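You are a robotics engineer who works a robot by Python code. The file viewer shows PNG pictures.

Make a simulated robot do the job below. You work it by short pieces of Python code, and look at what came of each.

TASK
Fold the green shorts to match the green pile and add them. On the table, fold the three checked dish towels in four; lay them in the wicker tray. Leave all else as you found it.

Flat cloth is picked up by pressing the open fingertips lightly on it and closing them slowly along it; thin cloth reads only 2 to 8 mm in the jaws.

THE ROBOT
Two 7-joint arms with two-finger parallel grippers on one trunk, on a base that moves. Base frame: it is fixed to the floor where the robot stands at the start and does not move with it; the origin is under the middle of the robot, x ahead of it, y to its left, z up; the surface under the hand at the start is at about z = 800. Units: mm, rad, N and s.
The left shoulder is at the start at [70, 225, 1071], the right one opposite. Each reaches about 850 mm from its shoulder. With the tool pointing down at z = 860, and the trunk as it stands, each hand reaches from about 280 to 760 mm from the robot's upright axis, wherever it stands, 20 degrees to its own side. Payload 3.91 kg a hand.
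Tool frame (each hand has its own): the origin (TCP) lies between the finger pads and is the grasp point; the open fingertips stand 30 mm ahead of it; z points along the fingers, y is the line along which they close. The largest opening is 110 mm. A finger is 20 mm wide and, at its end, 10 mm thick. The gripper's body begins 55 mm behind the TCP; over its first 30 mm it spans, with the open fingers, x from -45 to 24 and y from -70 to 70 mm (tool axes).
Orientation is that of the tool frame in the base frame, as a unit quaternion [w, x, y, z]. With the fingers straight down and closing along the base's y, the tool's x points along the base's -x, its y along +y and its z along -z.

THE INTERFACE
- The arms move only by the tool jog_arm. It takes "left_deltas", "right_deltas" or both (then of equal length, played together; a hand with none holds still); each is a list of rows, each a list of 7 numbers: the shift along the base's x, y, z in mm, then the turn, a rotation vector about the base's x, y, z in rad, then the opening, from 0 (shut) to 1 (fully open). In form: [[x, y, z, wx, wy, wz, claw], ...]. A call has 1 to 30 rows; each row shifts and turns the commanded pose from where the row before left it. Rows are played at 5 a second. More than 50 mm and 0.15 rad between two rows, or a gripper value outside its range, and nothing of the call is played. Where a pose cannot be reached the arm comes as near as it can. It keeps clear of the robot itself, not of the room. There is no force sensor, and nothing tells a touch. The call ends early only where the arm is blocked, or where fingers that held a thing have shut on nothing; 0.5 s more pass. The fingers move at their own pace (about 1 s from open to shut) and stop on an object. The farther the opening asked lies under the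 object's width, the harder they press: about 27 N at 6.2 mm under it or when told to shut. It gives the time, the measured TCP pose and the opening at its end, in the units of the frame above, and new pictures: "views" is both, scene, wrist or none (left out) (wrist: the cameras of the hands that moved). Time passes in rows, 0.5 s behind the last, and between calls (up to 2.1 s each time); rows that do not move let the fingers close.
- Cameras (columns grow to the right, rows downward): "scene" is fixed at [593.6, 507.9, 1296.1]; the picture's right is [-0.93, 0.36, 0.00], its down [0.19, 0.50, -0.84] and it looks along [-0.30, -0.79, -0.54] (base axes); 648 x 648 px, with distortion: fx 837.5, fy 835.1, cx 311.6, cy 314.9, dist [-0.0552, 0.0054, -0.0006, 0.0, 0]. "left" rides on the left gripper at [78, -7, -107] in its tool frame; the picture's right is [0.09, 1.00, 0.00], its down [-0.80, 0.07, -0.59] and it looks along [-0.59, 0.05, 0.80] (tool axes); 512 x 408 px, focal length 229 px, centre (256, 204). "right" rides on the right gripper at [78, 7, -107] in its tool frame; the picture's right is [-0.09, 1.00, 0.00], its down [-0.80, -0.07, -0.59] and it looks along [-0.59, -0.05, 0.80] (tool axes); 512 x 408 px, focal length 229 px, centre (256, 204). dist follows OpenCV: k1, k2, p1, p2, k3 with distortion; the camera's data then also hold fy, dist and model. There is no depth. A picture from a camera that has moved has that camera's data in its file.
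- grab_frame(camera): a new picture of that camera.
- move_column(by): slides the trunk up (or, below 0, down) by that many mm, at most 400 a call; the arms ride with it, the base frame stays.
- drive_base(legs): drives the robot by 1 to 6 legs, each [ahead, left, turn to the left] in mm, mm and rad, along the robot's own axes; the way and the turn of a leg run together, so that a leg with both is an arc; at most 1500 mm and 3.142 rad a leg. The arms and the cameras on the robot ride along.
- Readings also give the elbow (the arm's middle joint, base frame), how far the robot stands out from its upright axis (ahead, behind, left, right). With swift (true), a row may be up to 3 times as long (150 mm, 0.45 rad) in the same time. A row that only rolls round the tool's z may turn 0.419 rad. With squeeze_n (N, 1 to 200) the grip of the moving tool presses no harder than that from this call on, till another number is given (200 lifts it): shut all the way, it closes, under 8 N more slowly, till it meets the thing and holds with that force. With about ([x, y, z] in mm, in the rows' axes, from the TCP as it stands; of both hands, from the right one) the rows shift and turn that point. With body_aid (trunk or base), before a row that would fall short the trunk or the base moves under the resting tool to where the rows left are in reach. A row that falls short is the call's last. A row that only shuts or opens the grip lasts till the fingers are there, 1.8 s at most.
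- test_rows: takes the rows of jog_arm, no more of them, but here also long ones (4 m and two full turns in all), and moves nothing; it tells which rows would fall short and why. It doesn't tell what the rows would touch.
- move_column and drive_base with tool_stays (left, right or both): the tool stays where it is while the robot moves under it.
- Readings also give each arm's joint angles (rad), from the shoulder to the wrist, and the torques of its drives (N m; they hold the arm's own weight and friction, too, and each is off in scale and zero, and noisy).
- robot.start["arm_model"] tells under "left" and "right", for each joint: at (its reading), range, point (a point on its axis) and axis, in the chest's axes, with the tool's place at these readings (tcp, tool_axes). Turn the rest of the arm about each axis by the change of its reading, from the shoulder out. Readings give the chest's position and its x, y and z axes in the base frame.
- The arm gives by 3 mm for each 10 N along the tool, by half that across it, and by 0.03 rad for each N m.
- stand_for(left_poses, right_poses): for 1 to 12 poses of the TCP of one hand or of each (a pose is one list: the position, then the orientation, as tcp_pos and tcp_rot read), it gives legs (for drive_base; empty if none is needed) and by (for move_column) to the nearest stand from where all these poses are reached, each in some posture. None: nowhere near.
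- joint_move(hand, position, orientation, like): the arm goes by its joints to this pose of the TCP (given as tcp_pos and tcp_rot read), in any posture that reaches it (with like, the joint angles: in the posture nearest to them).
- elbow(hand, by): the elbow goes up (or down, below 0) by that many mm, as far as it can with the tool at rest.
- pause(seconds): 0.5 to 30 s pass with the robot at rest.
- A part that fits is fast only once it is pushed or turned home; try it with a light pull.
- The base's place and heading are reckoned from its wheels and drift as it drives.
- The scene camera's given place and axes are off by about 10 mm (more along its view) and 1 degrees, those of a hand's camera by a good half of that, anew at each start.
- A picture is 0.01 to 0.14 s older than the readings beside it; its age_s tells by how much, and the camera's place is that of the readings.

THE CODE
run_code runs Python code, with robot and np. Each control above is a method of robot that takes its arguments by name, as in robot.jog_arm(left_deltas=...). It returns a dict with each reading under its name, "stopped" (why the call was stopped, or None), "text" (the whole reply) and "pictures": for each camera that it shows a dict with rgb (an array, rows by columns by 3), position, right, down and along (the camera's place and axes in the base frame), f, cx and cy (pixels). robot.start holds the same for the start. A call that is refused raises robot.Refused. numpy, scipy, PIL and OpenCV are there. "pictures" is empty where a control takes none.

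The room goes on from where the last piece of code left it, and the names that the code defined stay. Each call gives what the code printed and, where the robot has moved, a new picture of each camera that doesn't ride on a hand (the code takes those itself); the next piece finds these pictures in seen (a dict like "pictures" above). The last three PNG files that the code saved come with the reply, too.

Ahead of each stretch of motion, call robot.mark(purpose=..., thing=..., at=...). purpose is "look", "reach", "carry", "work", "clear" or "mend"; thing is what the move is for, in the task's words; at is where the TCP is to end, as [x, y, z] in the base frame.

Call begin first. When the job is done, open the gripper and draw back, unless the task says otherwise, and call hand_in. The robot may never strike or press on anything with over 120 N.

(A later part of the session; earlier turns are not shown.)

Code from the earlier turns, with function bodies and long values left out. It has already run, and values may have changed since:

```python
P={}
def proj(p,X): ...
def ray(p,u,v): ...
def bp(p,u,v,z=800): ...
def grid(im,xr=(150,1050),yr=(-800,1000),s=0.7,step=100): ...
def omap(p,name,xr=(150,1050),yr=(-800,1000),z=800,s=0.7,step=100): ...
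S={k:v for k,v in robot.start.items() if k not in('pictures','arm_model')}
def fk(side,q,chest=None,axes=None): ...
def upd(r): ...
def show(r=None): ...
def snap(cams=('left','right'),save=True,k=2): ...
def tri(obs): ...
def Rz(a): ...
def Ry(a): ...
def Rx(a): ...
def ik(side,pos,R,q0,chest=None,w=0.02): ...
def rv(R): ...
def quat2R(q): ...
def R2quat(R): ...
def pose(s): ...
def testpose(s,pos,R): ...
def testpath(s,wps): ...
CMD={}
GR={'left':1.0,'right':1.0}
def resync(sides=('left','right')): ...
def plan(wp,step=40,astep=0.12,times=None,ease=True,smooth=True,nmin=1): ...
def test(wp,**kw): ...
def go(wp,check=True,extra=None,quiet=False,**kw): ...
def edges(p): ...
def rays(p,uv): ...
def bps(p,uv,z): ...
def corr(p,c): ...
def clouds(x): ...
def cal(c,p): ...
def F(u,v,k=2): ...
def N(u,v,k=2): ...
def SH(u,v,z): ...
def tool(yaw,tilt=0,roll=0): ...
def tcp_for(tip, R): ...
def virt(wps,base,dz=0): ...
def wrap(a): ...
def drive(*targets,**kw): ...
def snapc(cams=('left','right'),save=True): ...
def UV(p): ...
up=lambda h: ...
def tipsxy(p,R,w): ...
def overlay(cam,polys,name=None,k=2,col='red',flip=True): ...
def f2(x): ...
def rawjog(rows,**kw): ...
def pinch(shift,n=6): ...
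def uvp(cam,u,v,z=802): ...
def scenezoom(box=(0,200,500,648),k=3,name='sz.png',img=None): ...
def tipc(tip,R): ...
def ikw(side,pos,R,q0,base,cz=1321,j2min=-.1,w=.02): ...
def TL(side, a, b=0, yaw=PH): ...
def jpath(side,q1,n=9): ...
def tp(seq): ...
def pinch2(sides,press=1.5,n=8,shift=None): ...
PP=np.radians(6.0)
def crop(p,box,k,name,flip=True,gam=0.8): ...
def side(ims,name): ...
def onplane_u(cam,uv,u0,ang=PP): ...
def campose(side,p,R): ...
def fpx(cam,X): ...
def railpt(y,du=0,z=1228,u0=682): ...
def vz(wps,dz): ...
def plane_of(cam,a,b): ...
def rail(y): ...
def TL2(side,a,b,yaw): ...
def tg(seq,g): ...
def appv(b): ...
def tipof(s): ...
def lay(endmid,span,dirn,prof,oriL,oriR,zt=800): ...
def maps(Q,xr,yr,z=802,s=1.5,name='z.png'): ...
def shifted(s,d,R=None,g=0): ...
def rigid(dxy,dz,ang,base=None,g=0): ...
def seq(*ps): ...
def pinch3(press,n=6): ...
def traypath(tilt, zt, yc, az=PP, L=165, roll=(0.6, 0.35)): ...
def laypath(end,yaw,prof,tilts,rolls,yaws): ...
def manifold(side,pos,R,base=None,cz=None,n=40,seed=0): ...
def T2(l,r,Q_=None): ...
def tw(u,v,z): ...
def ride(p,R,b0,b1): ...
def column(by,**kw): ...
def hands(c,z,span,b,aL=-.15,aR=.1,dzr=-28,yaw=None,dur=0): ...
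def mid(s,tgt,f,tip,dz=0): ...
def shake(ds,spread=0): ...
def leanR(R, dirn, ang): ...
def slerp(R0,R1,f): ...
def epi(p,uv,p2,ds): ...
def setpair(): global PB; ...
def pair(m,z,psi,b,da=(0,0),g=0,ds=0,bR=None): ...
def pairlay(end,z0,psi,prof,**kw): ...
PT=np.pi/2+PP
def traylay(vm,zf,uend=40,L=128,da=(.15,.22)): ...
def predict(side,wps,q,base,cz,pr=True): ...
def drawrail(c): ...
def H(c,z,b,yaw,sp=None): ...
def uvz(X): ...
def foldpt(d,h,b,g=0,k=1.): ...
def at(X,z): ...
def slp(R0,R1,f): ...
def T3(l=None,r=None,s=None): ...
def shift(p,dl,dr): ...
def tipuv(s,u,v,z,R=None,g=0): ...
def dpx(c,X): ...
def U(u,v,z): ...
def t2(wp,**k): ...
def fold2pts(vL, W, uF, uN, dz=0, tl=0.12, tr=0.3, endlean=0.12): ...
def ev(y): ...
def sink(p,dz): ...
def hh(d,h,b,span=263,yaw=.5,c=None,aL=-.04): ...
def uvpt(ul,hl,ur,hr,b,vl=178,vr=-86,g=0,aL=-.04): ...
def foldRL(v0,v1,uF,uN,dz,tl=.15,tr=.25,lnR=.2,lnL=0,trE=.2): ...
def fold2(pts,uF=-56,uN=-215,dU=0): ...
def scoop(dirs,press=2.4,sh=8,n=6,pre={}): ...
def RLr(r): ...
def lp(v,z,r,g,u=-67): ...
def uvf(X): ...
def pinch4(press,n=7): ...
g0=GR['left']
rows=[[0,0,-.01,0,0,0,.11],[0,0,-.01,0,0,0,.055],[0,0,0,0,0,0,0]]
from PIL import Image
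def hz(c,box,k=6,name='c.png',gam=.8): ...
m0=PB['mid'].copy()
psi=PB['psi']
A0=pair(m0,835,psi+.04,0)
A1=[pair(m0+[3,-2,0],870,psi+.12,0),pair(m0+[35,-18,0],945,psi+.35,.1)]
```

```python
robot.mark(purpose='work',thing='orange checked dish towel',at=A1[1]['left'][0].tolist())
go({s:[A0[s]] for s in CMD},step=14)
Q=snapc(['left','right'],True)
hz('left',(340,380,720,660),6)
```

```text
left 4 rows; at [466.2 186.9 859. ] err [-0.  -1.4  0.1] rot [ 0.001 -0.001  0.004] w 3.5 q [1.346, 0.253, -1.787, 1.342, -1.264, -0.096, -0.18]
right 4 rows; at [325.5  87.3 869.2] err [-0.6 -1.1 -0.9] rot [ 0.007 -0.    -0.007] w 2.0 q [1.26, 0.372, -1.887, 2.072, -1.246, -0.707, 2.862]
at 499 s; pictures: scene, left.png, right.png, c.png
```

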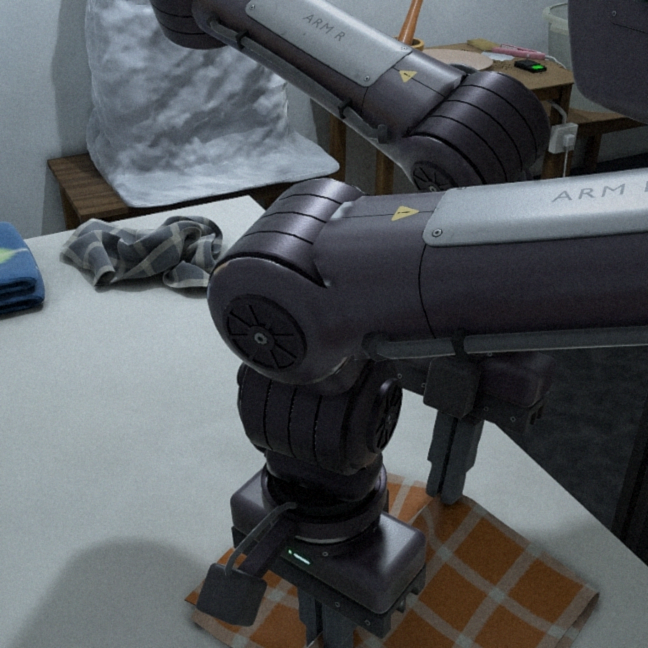

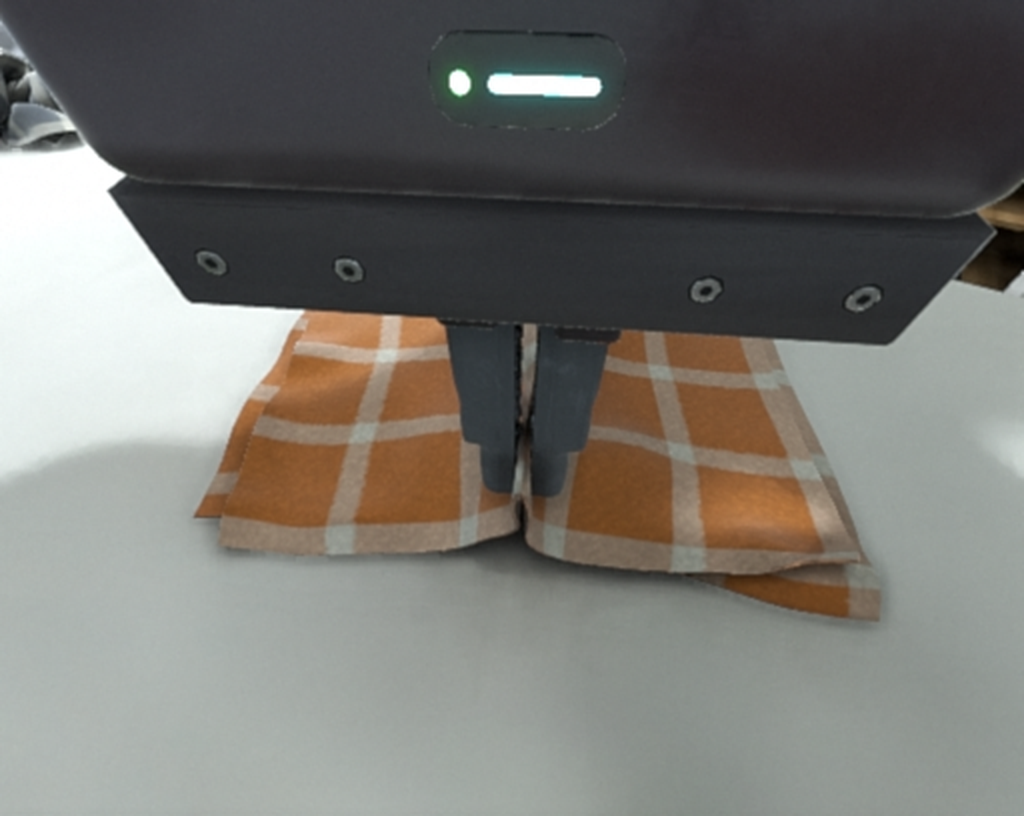

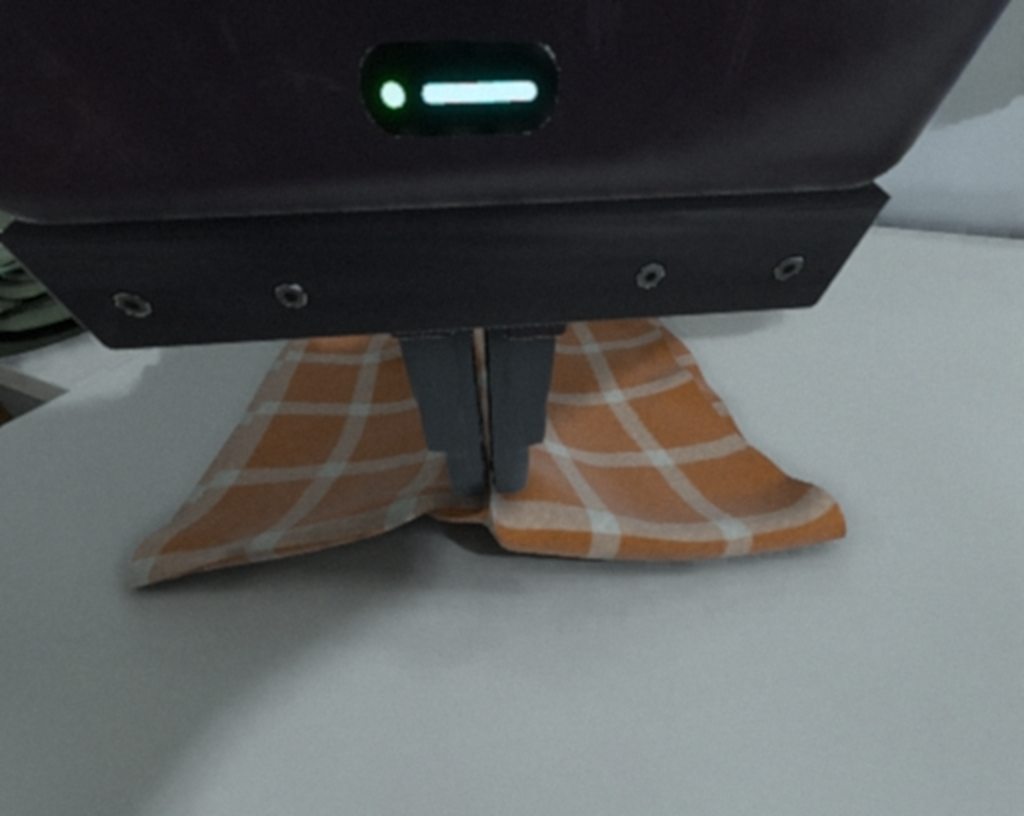

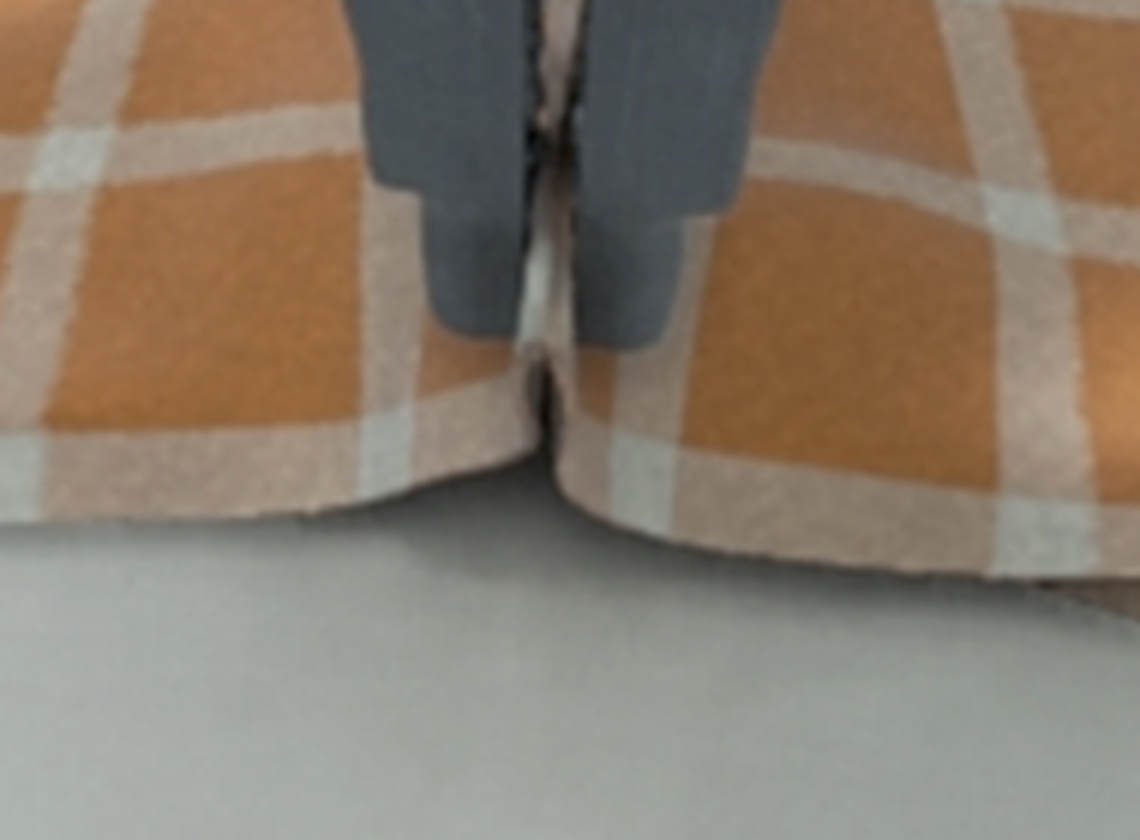

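```python
for px in [(195,517),(880,620),(222,547),(858,560),(522,540),(700,577)]:
    print(px,uvz(bp(Q['left'],*F(*px),z=801)))
print(uvz(tipof('left')))
```

```text
(195, 517) [-44. -65. 801.]
(880, 620) [-47. 177. 801.]
(222, 547) [-35. -48. 801.]
(858, 560) [-67. 177. 801.]
(522, 540) [-55.  58. 801.]
(700, 577) [-52. 121. 801.]
[-68.  57. 829.]
at 499 s; pictures: none, as the robot has not moved
```

```python
END=(425,135); PS=1.3
A2=pairlay(END,800,PS,[(128,148,.3)])
wp={s:[a[s] for a in A1+A2] for s in CMD}
print(t2(wp))
go({s:[a[s] for a in A1] for s in CMD},step=25,astep=.09)
Q=snapc(['scene','left','right'],True)
```

```text
ok
left 7 rows; at [481.5 188.9 968.7] err [ 0.6 -1.5 -0. ] rot [0.    0.002 0.004] w 3.5 q [1.614, 0.372, -1.799, 1.587, -1.246, 0.061, 0.257]
right 7 rows; at [377.2  51.3 979.6] err [-0.8 -1.2 -0.4] rot [0.007 0.007 0.001] w 2.0 q [1.719, 0.538, -1.908, 2.302, -1.248, -0.342, 2.611]
at 502 s; pictures: scene, scene.png, left.png, right.png
```

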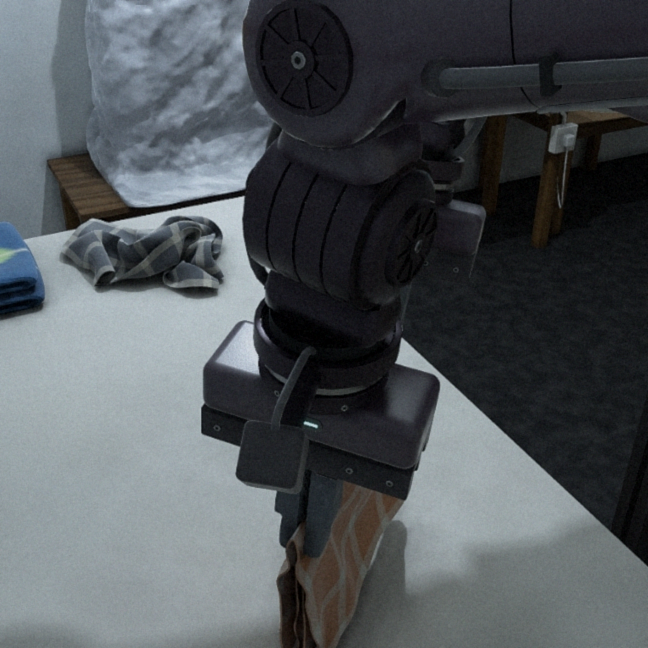

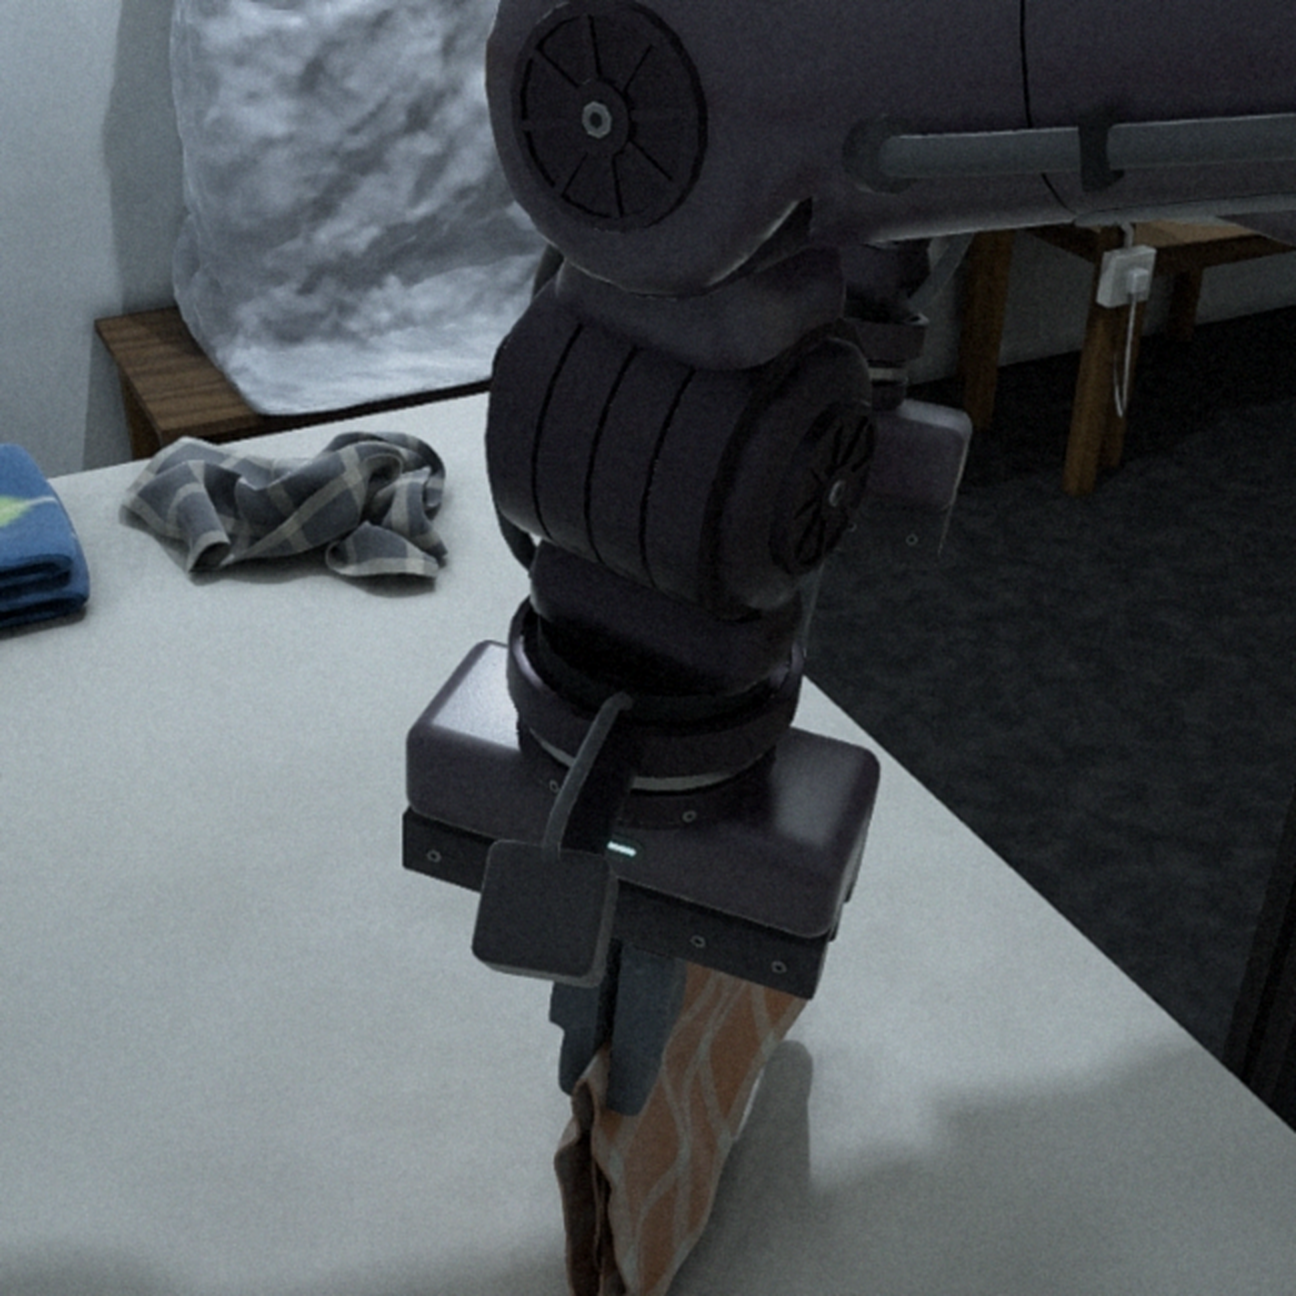

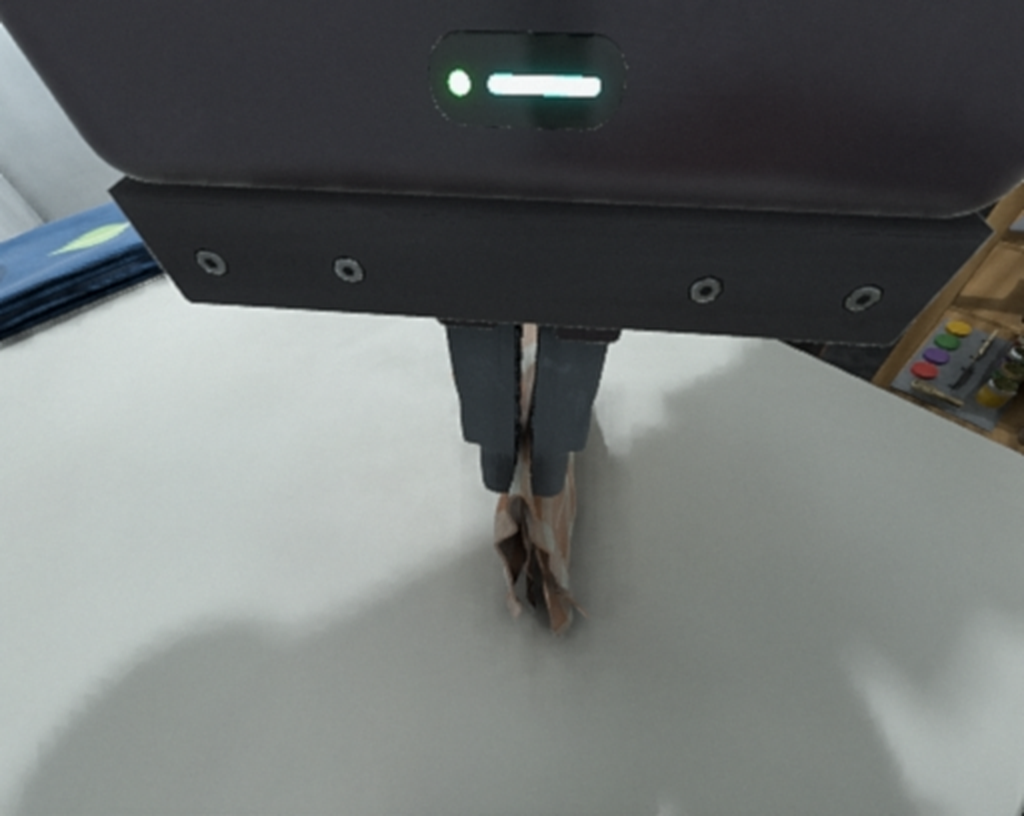

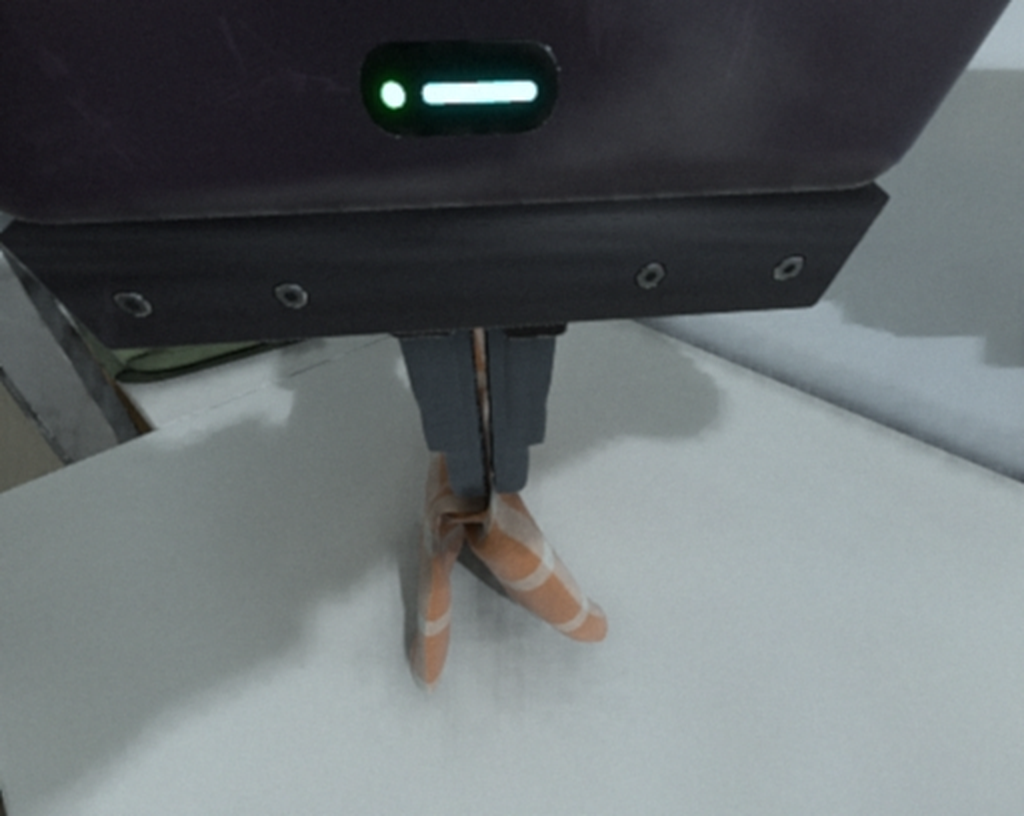

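```python
go({s:[a[s] for a in A2] for s in CMD},step=28,astep=.09)
Q=snapc(['scene','left','right'],True)
```

```text
left 7 rows; at [562.  181.4 970.9] err [-0.2 -1.9  0.3] rot [-0.001 -0.005  0.004] w 3.5 q [1.552, 0.333, -1.74, 1.431, -1.105, -0.108, 0.489]
right 7 rows; at [515.3  16.9 981. ] err [-1.  -0.5 -0.8] rot [0.008 0.001 0.   ] w 2.0 q [1.777, 0.766, -2.005, 2.065, -1.049, -0.351, 1.726]
at 506 s; pictures: scene, scene.png, left.png, right.png
```

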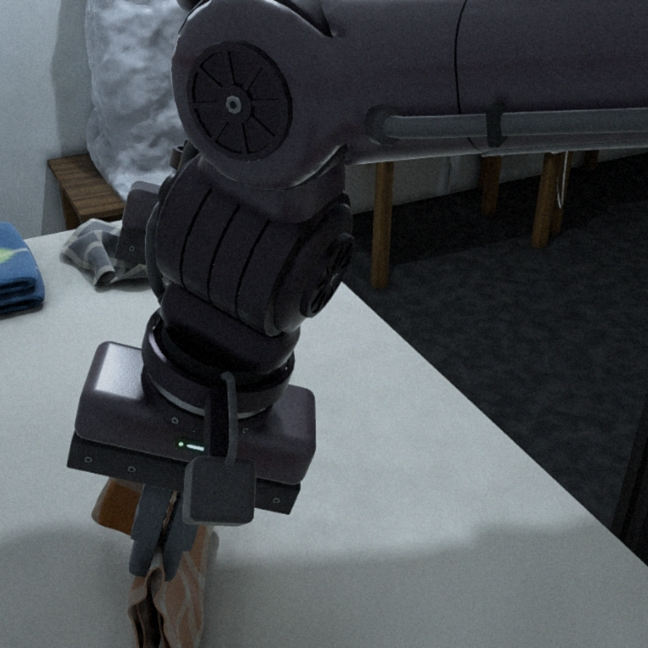

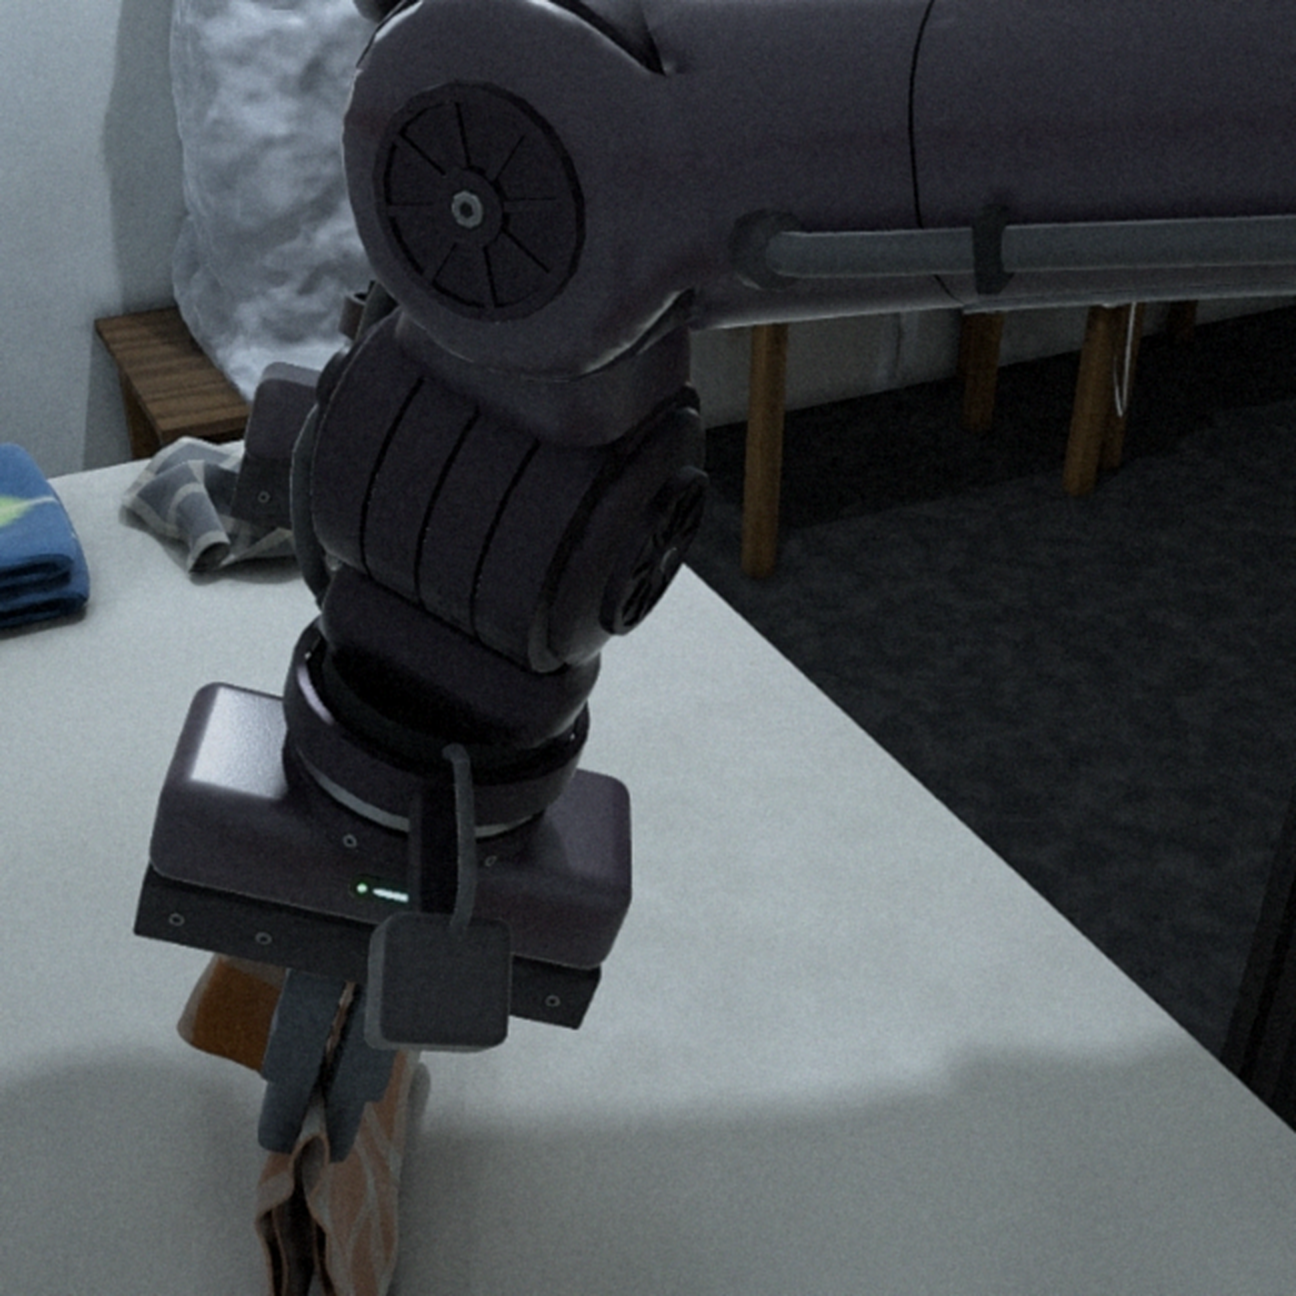

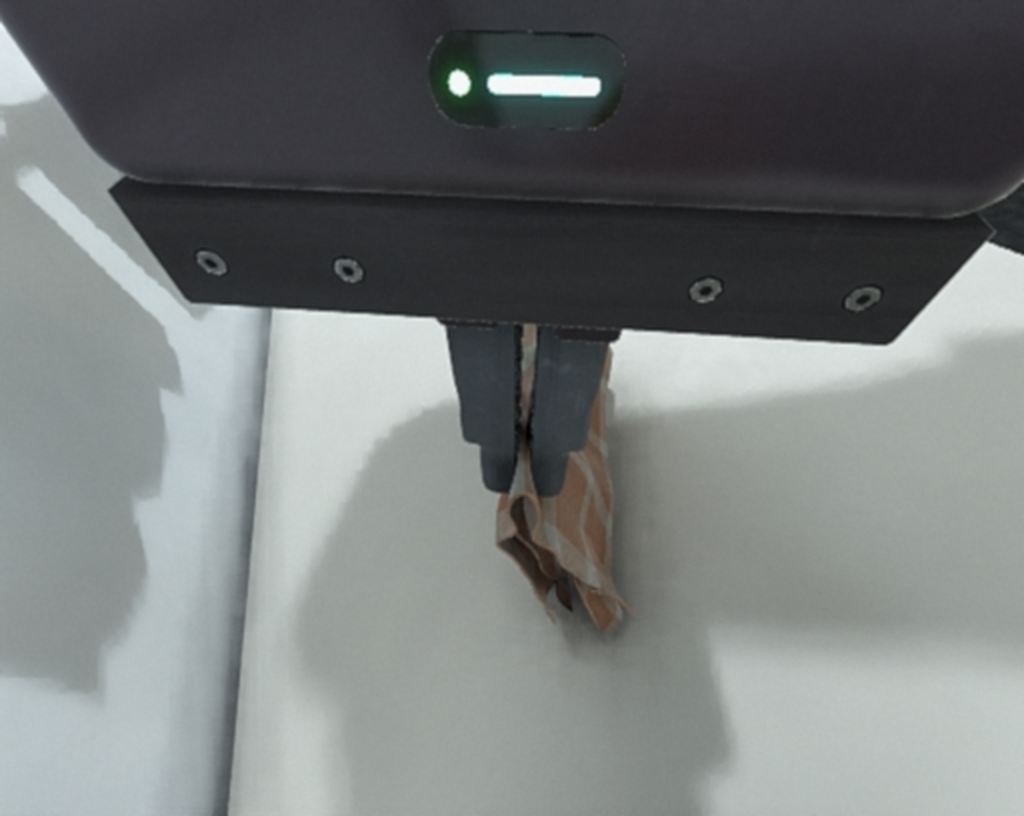

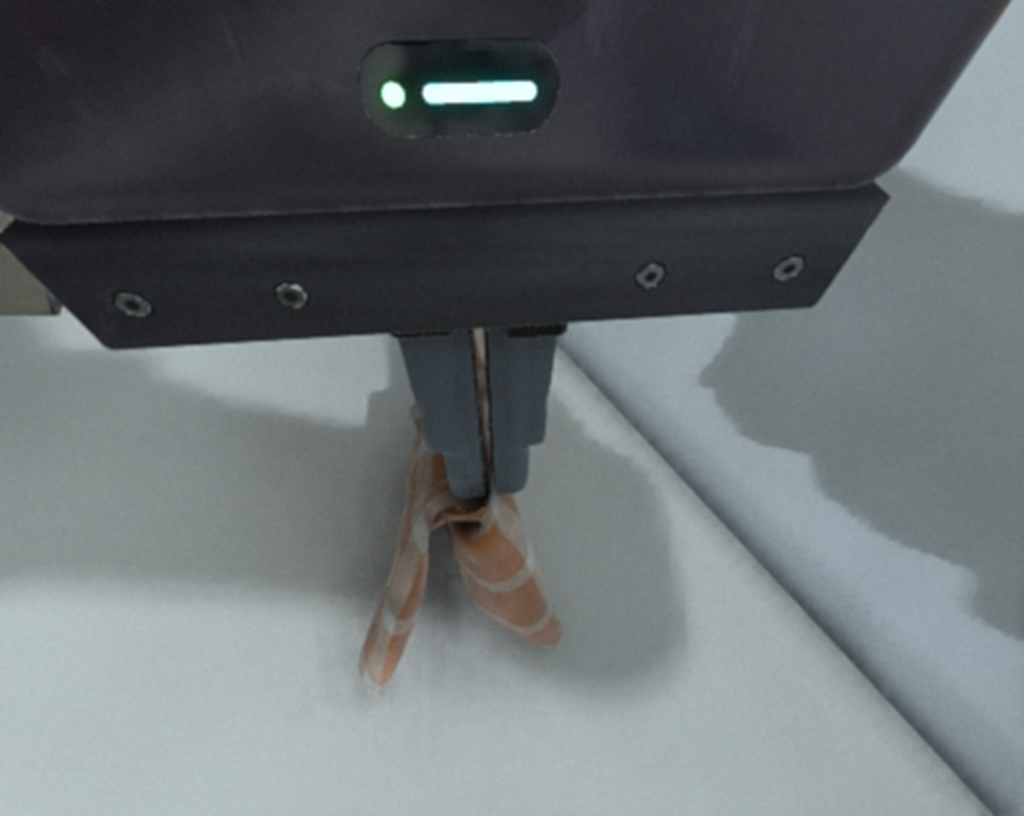

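```python
A3=pairlay(END,800,PS,[(112,131,.33),(80,114,.38),(38,82,.44),(0,44,.48),(-24,16,.5)])
robot.mark(purpose='work',thing='orange checked dish towel',at=A3[-1]['left'][0].tolist())
go({s:[a[s] for a in A3] for s in CMD},step=22,astep=.09)
Q=snapc(['scene','left','right'],True)
```

```text
left 11 rows; at [409.5 224.9 837.1] err [-0.9 -0.5  0.8] rot [-0.003  0.001  0.004] w 3.5 q [1.262, 0.784, -2.009, 1.937, -0.463, -0.574, 0.206]
right 11 rows; at [364.1  58.9 847.5] err [-0.6 -0.6 -0.1] rot [0.005 0.007 0.004] w 2.0 q [1.356, 0.216, -2.178, 2.026, -1.255, -1.0, 2.358]
at 509 s; pictures: scene, scene.png, left.png, right.png
```

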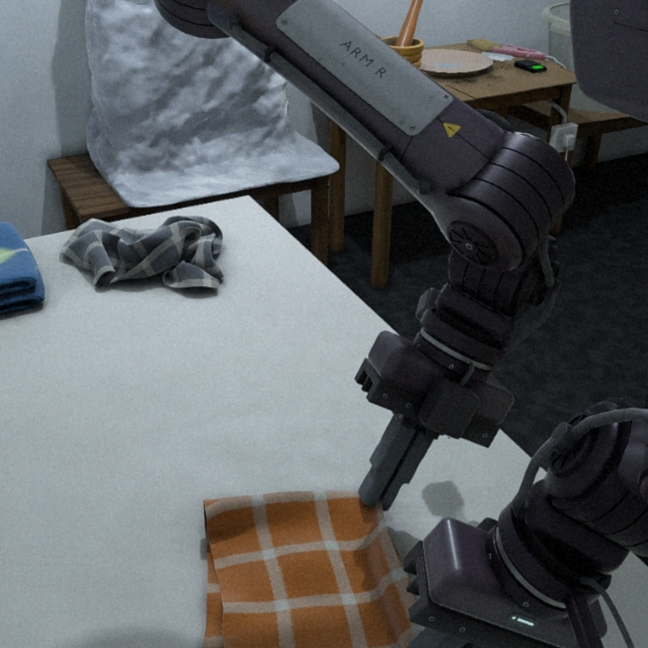

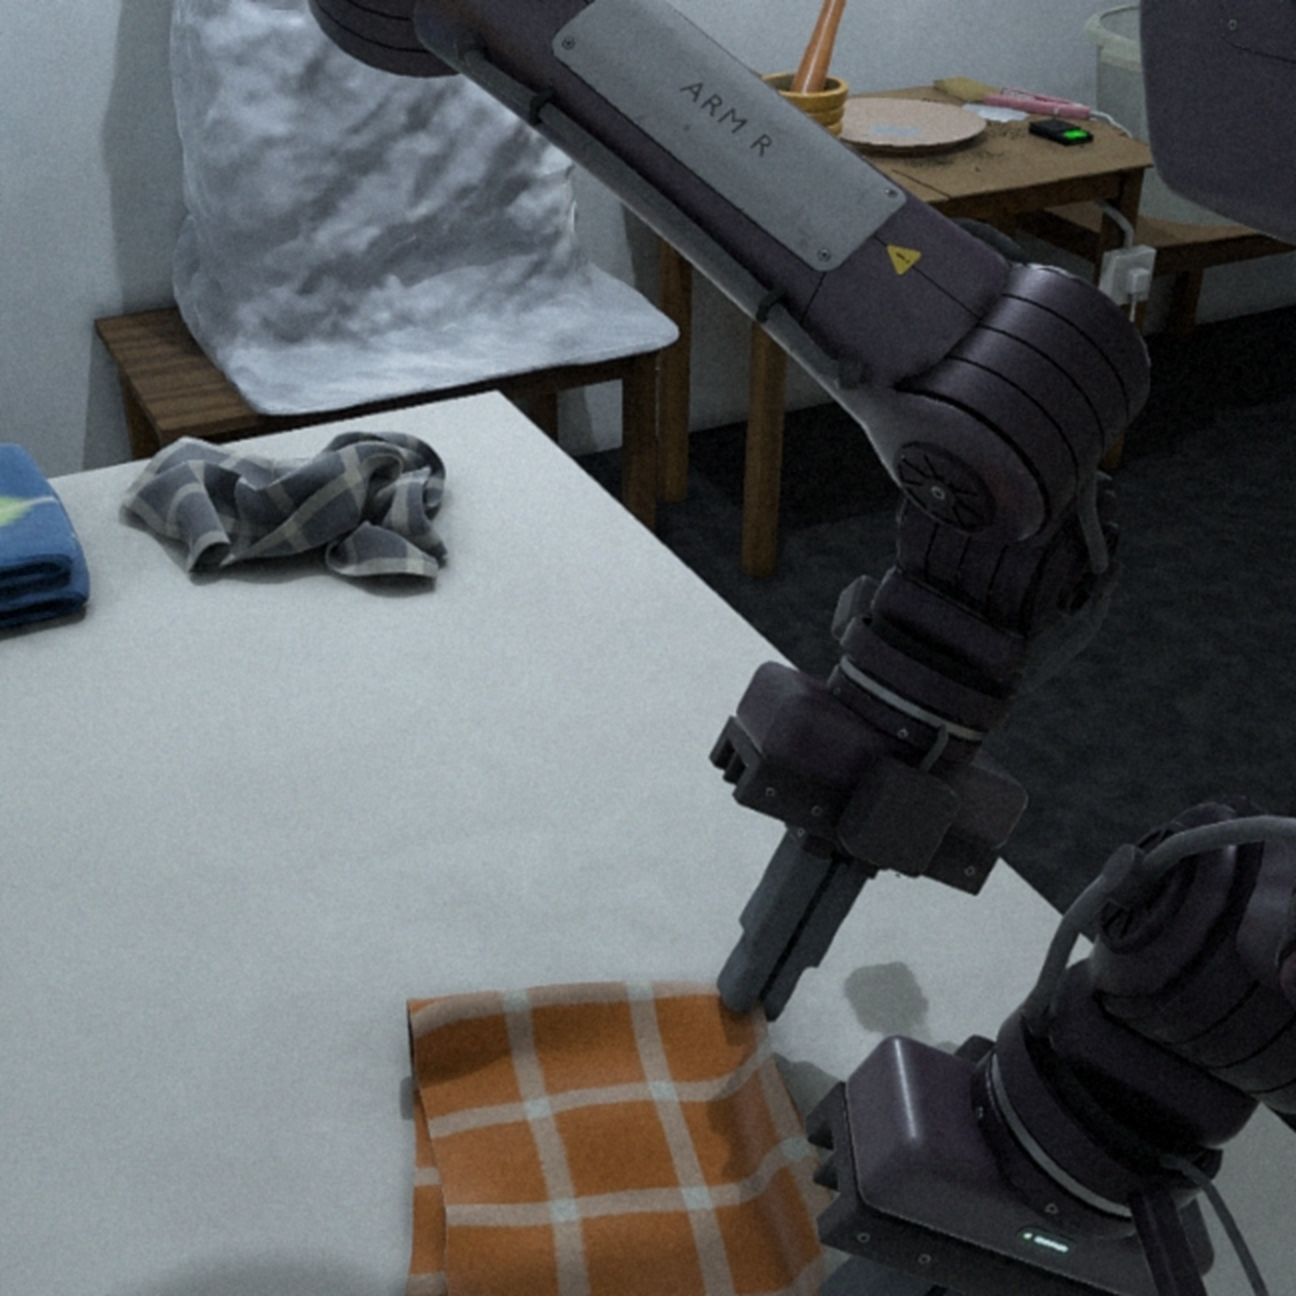

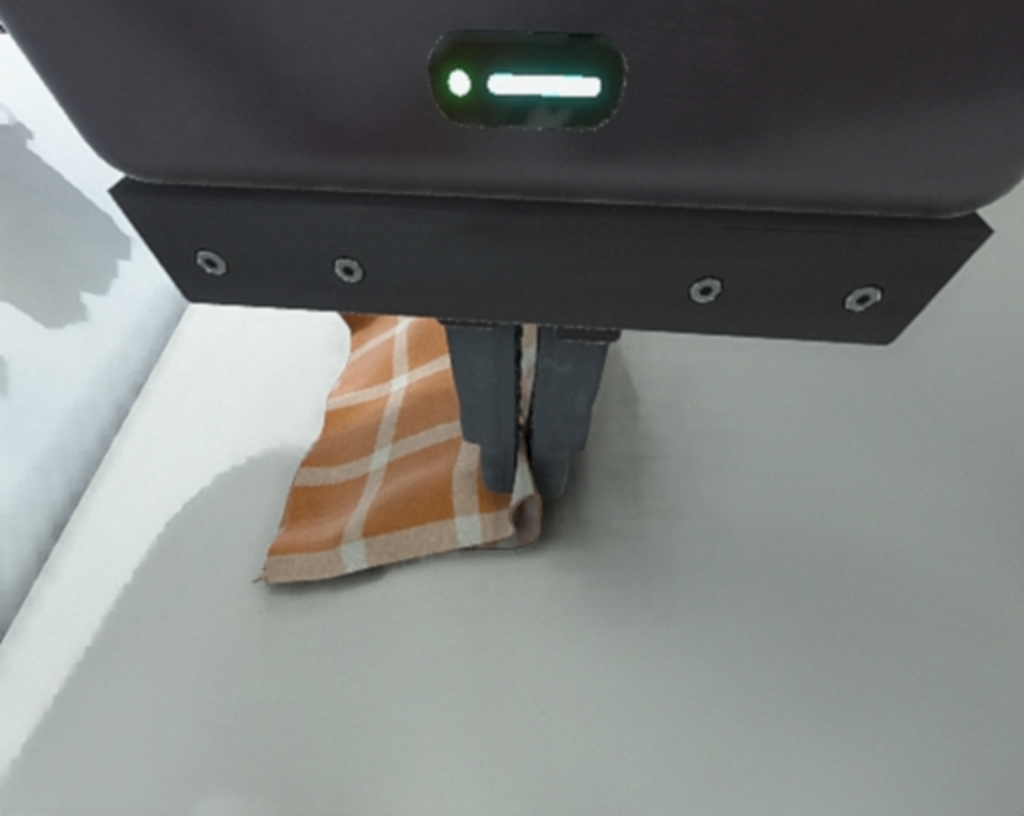

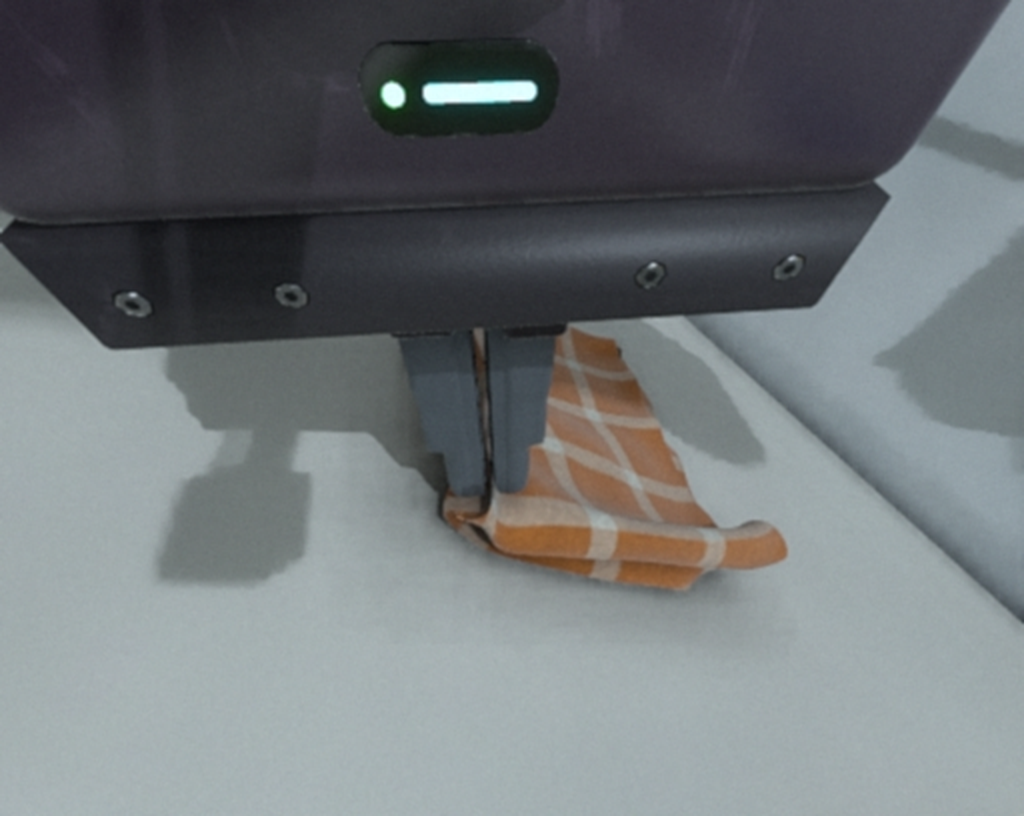

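```python
crop(P['right'],(420,460,820,620),3,'c.png')
crop(P['left'],(230,440,580,620),3,'d.png')
for px,z in [((690,589),802),((785,550),830),((605,578),803),((722,570),806),((445,515),812)]:
    X=bp(Q['right'],*F(*px),z=z); print(px,X.round(0), round((X[:2]-np.array(END))@np.array([np.sin(PS),-np.cos(PS)])), round((X[:2]-np.array(END))@np.array([np.cos(PS),np.sin(PS)])))
print(T3(r=(778,530),s=(409,1000)))
print(T3(r=(602,520),s=(640,988)),T3(r=(712,533),s=(514,1000)))
```

```text
(690, 589) [473.  21. 802.] 77 -97
(785, 550) [506.  20. 830.] 109 -89
(605, 578) [429.  29. 803.] 32 -101
(722, 570) [496.  25. 806.] 98 -87
(445, 515) [366.  51. 812.] -34 -97
(array([509.3,  25.8, 834.2]), 3.9)
(array([418.2,  38.9, 824.7]), 1.1) (array([469.3,  30.4, 827.8]), 0.5)
at 509 s; pictures: c.png, d.png
```

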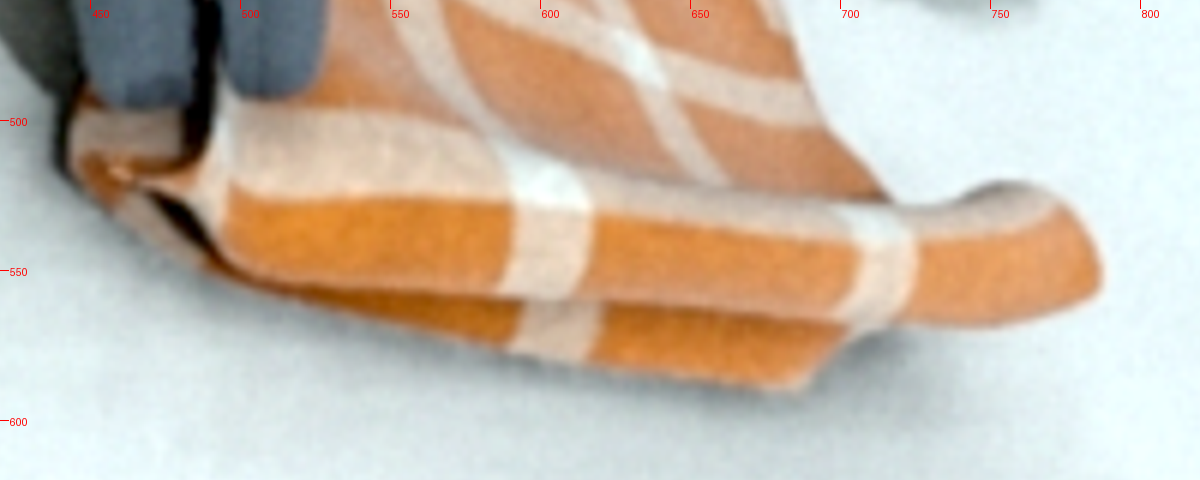

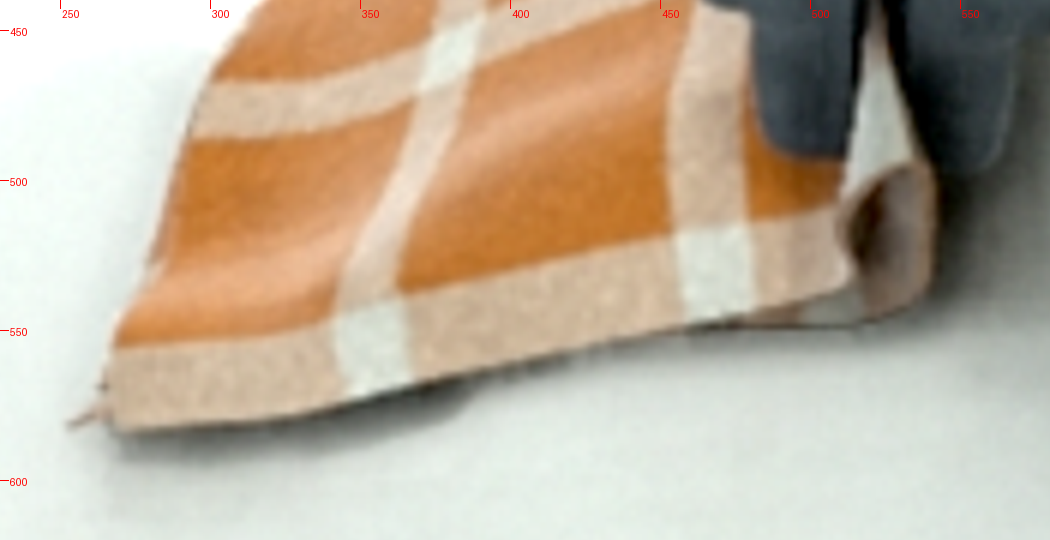

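```python
print(PT,PP)
trd=np.array([np.sin(PS),-np.cos(PS)]); END=np.array(END)
B1=[pair(END+45*trd,895,PS,.5),pair((545,90),1020,PS+.05,.75,da=(.05,.1)),pair((600,75),1140,PS+.1,1.0,da=(.1,.15))]
print(t2({s:[a[s] for a in B1] for s in CMD}))
for a in B1: print([a[s][0].round(0) for s in a])
print(S['left_elbow'],S['right_elbow'])
```

```text
1.6755160819145563 0.10471975511965978
ok
[array([477., 207., 915.]), array([431.,  41., 927.])]
[array([ 543.,  174., 1036.]), array([ 506.,    5., 1047.])]
[array([ 589.,  158., 1150.]), array([ 561.,  -13., 1161.])]
[182.0, 512.0, 1209.0] [435.0, -142.0, 1211.0]
at 509 s; pictures: scene
```

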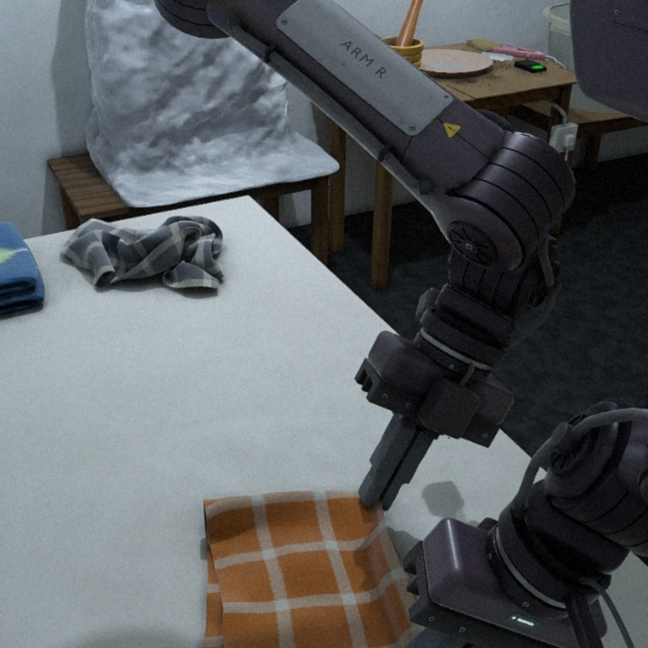

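```python
robot.mark(purpose='carry',thing='orange checked dish towel',at=tw(38,142,845).tolist())
go({s:[a[s] for a in B1] for s in CMD},step=32,astep=.1)
Q=snapc(['scene','left','right'],True); print(S['left_elbow'],S['right_elbow'])
```

```text
left 13 rows; at [ 589.1  156.4 1150. ] err [ 0.3 -1.9 -0.2] rot [-0.002 -0.001  0.008] w 3.5 q [1.679, 0.51, -1.599, 1.885, -0.92, -0.709, 0.696]
right 13 rows; at [ 560.9  -14.2 1161.1] err [-0.4 -1.4  0.1] rot [0.005 0.004 0.006] w 2.0 q [2.14, 1.037, -2.023, 2.384, -1.023, -0.766, 1.395]
[256.0, 460.0, 1314.0] [350.0, -372.0, 1368.0]
at 513 s; pictures: scene, scene.png, left.png, right.png
```

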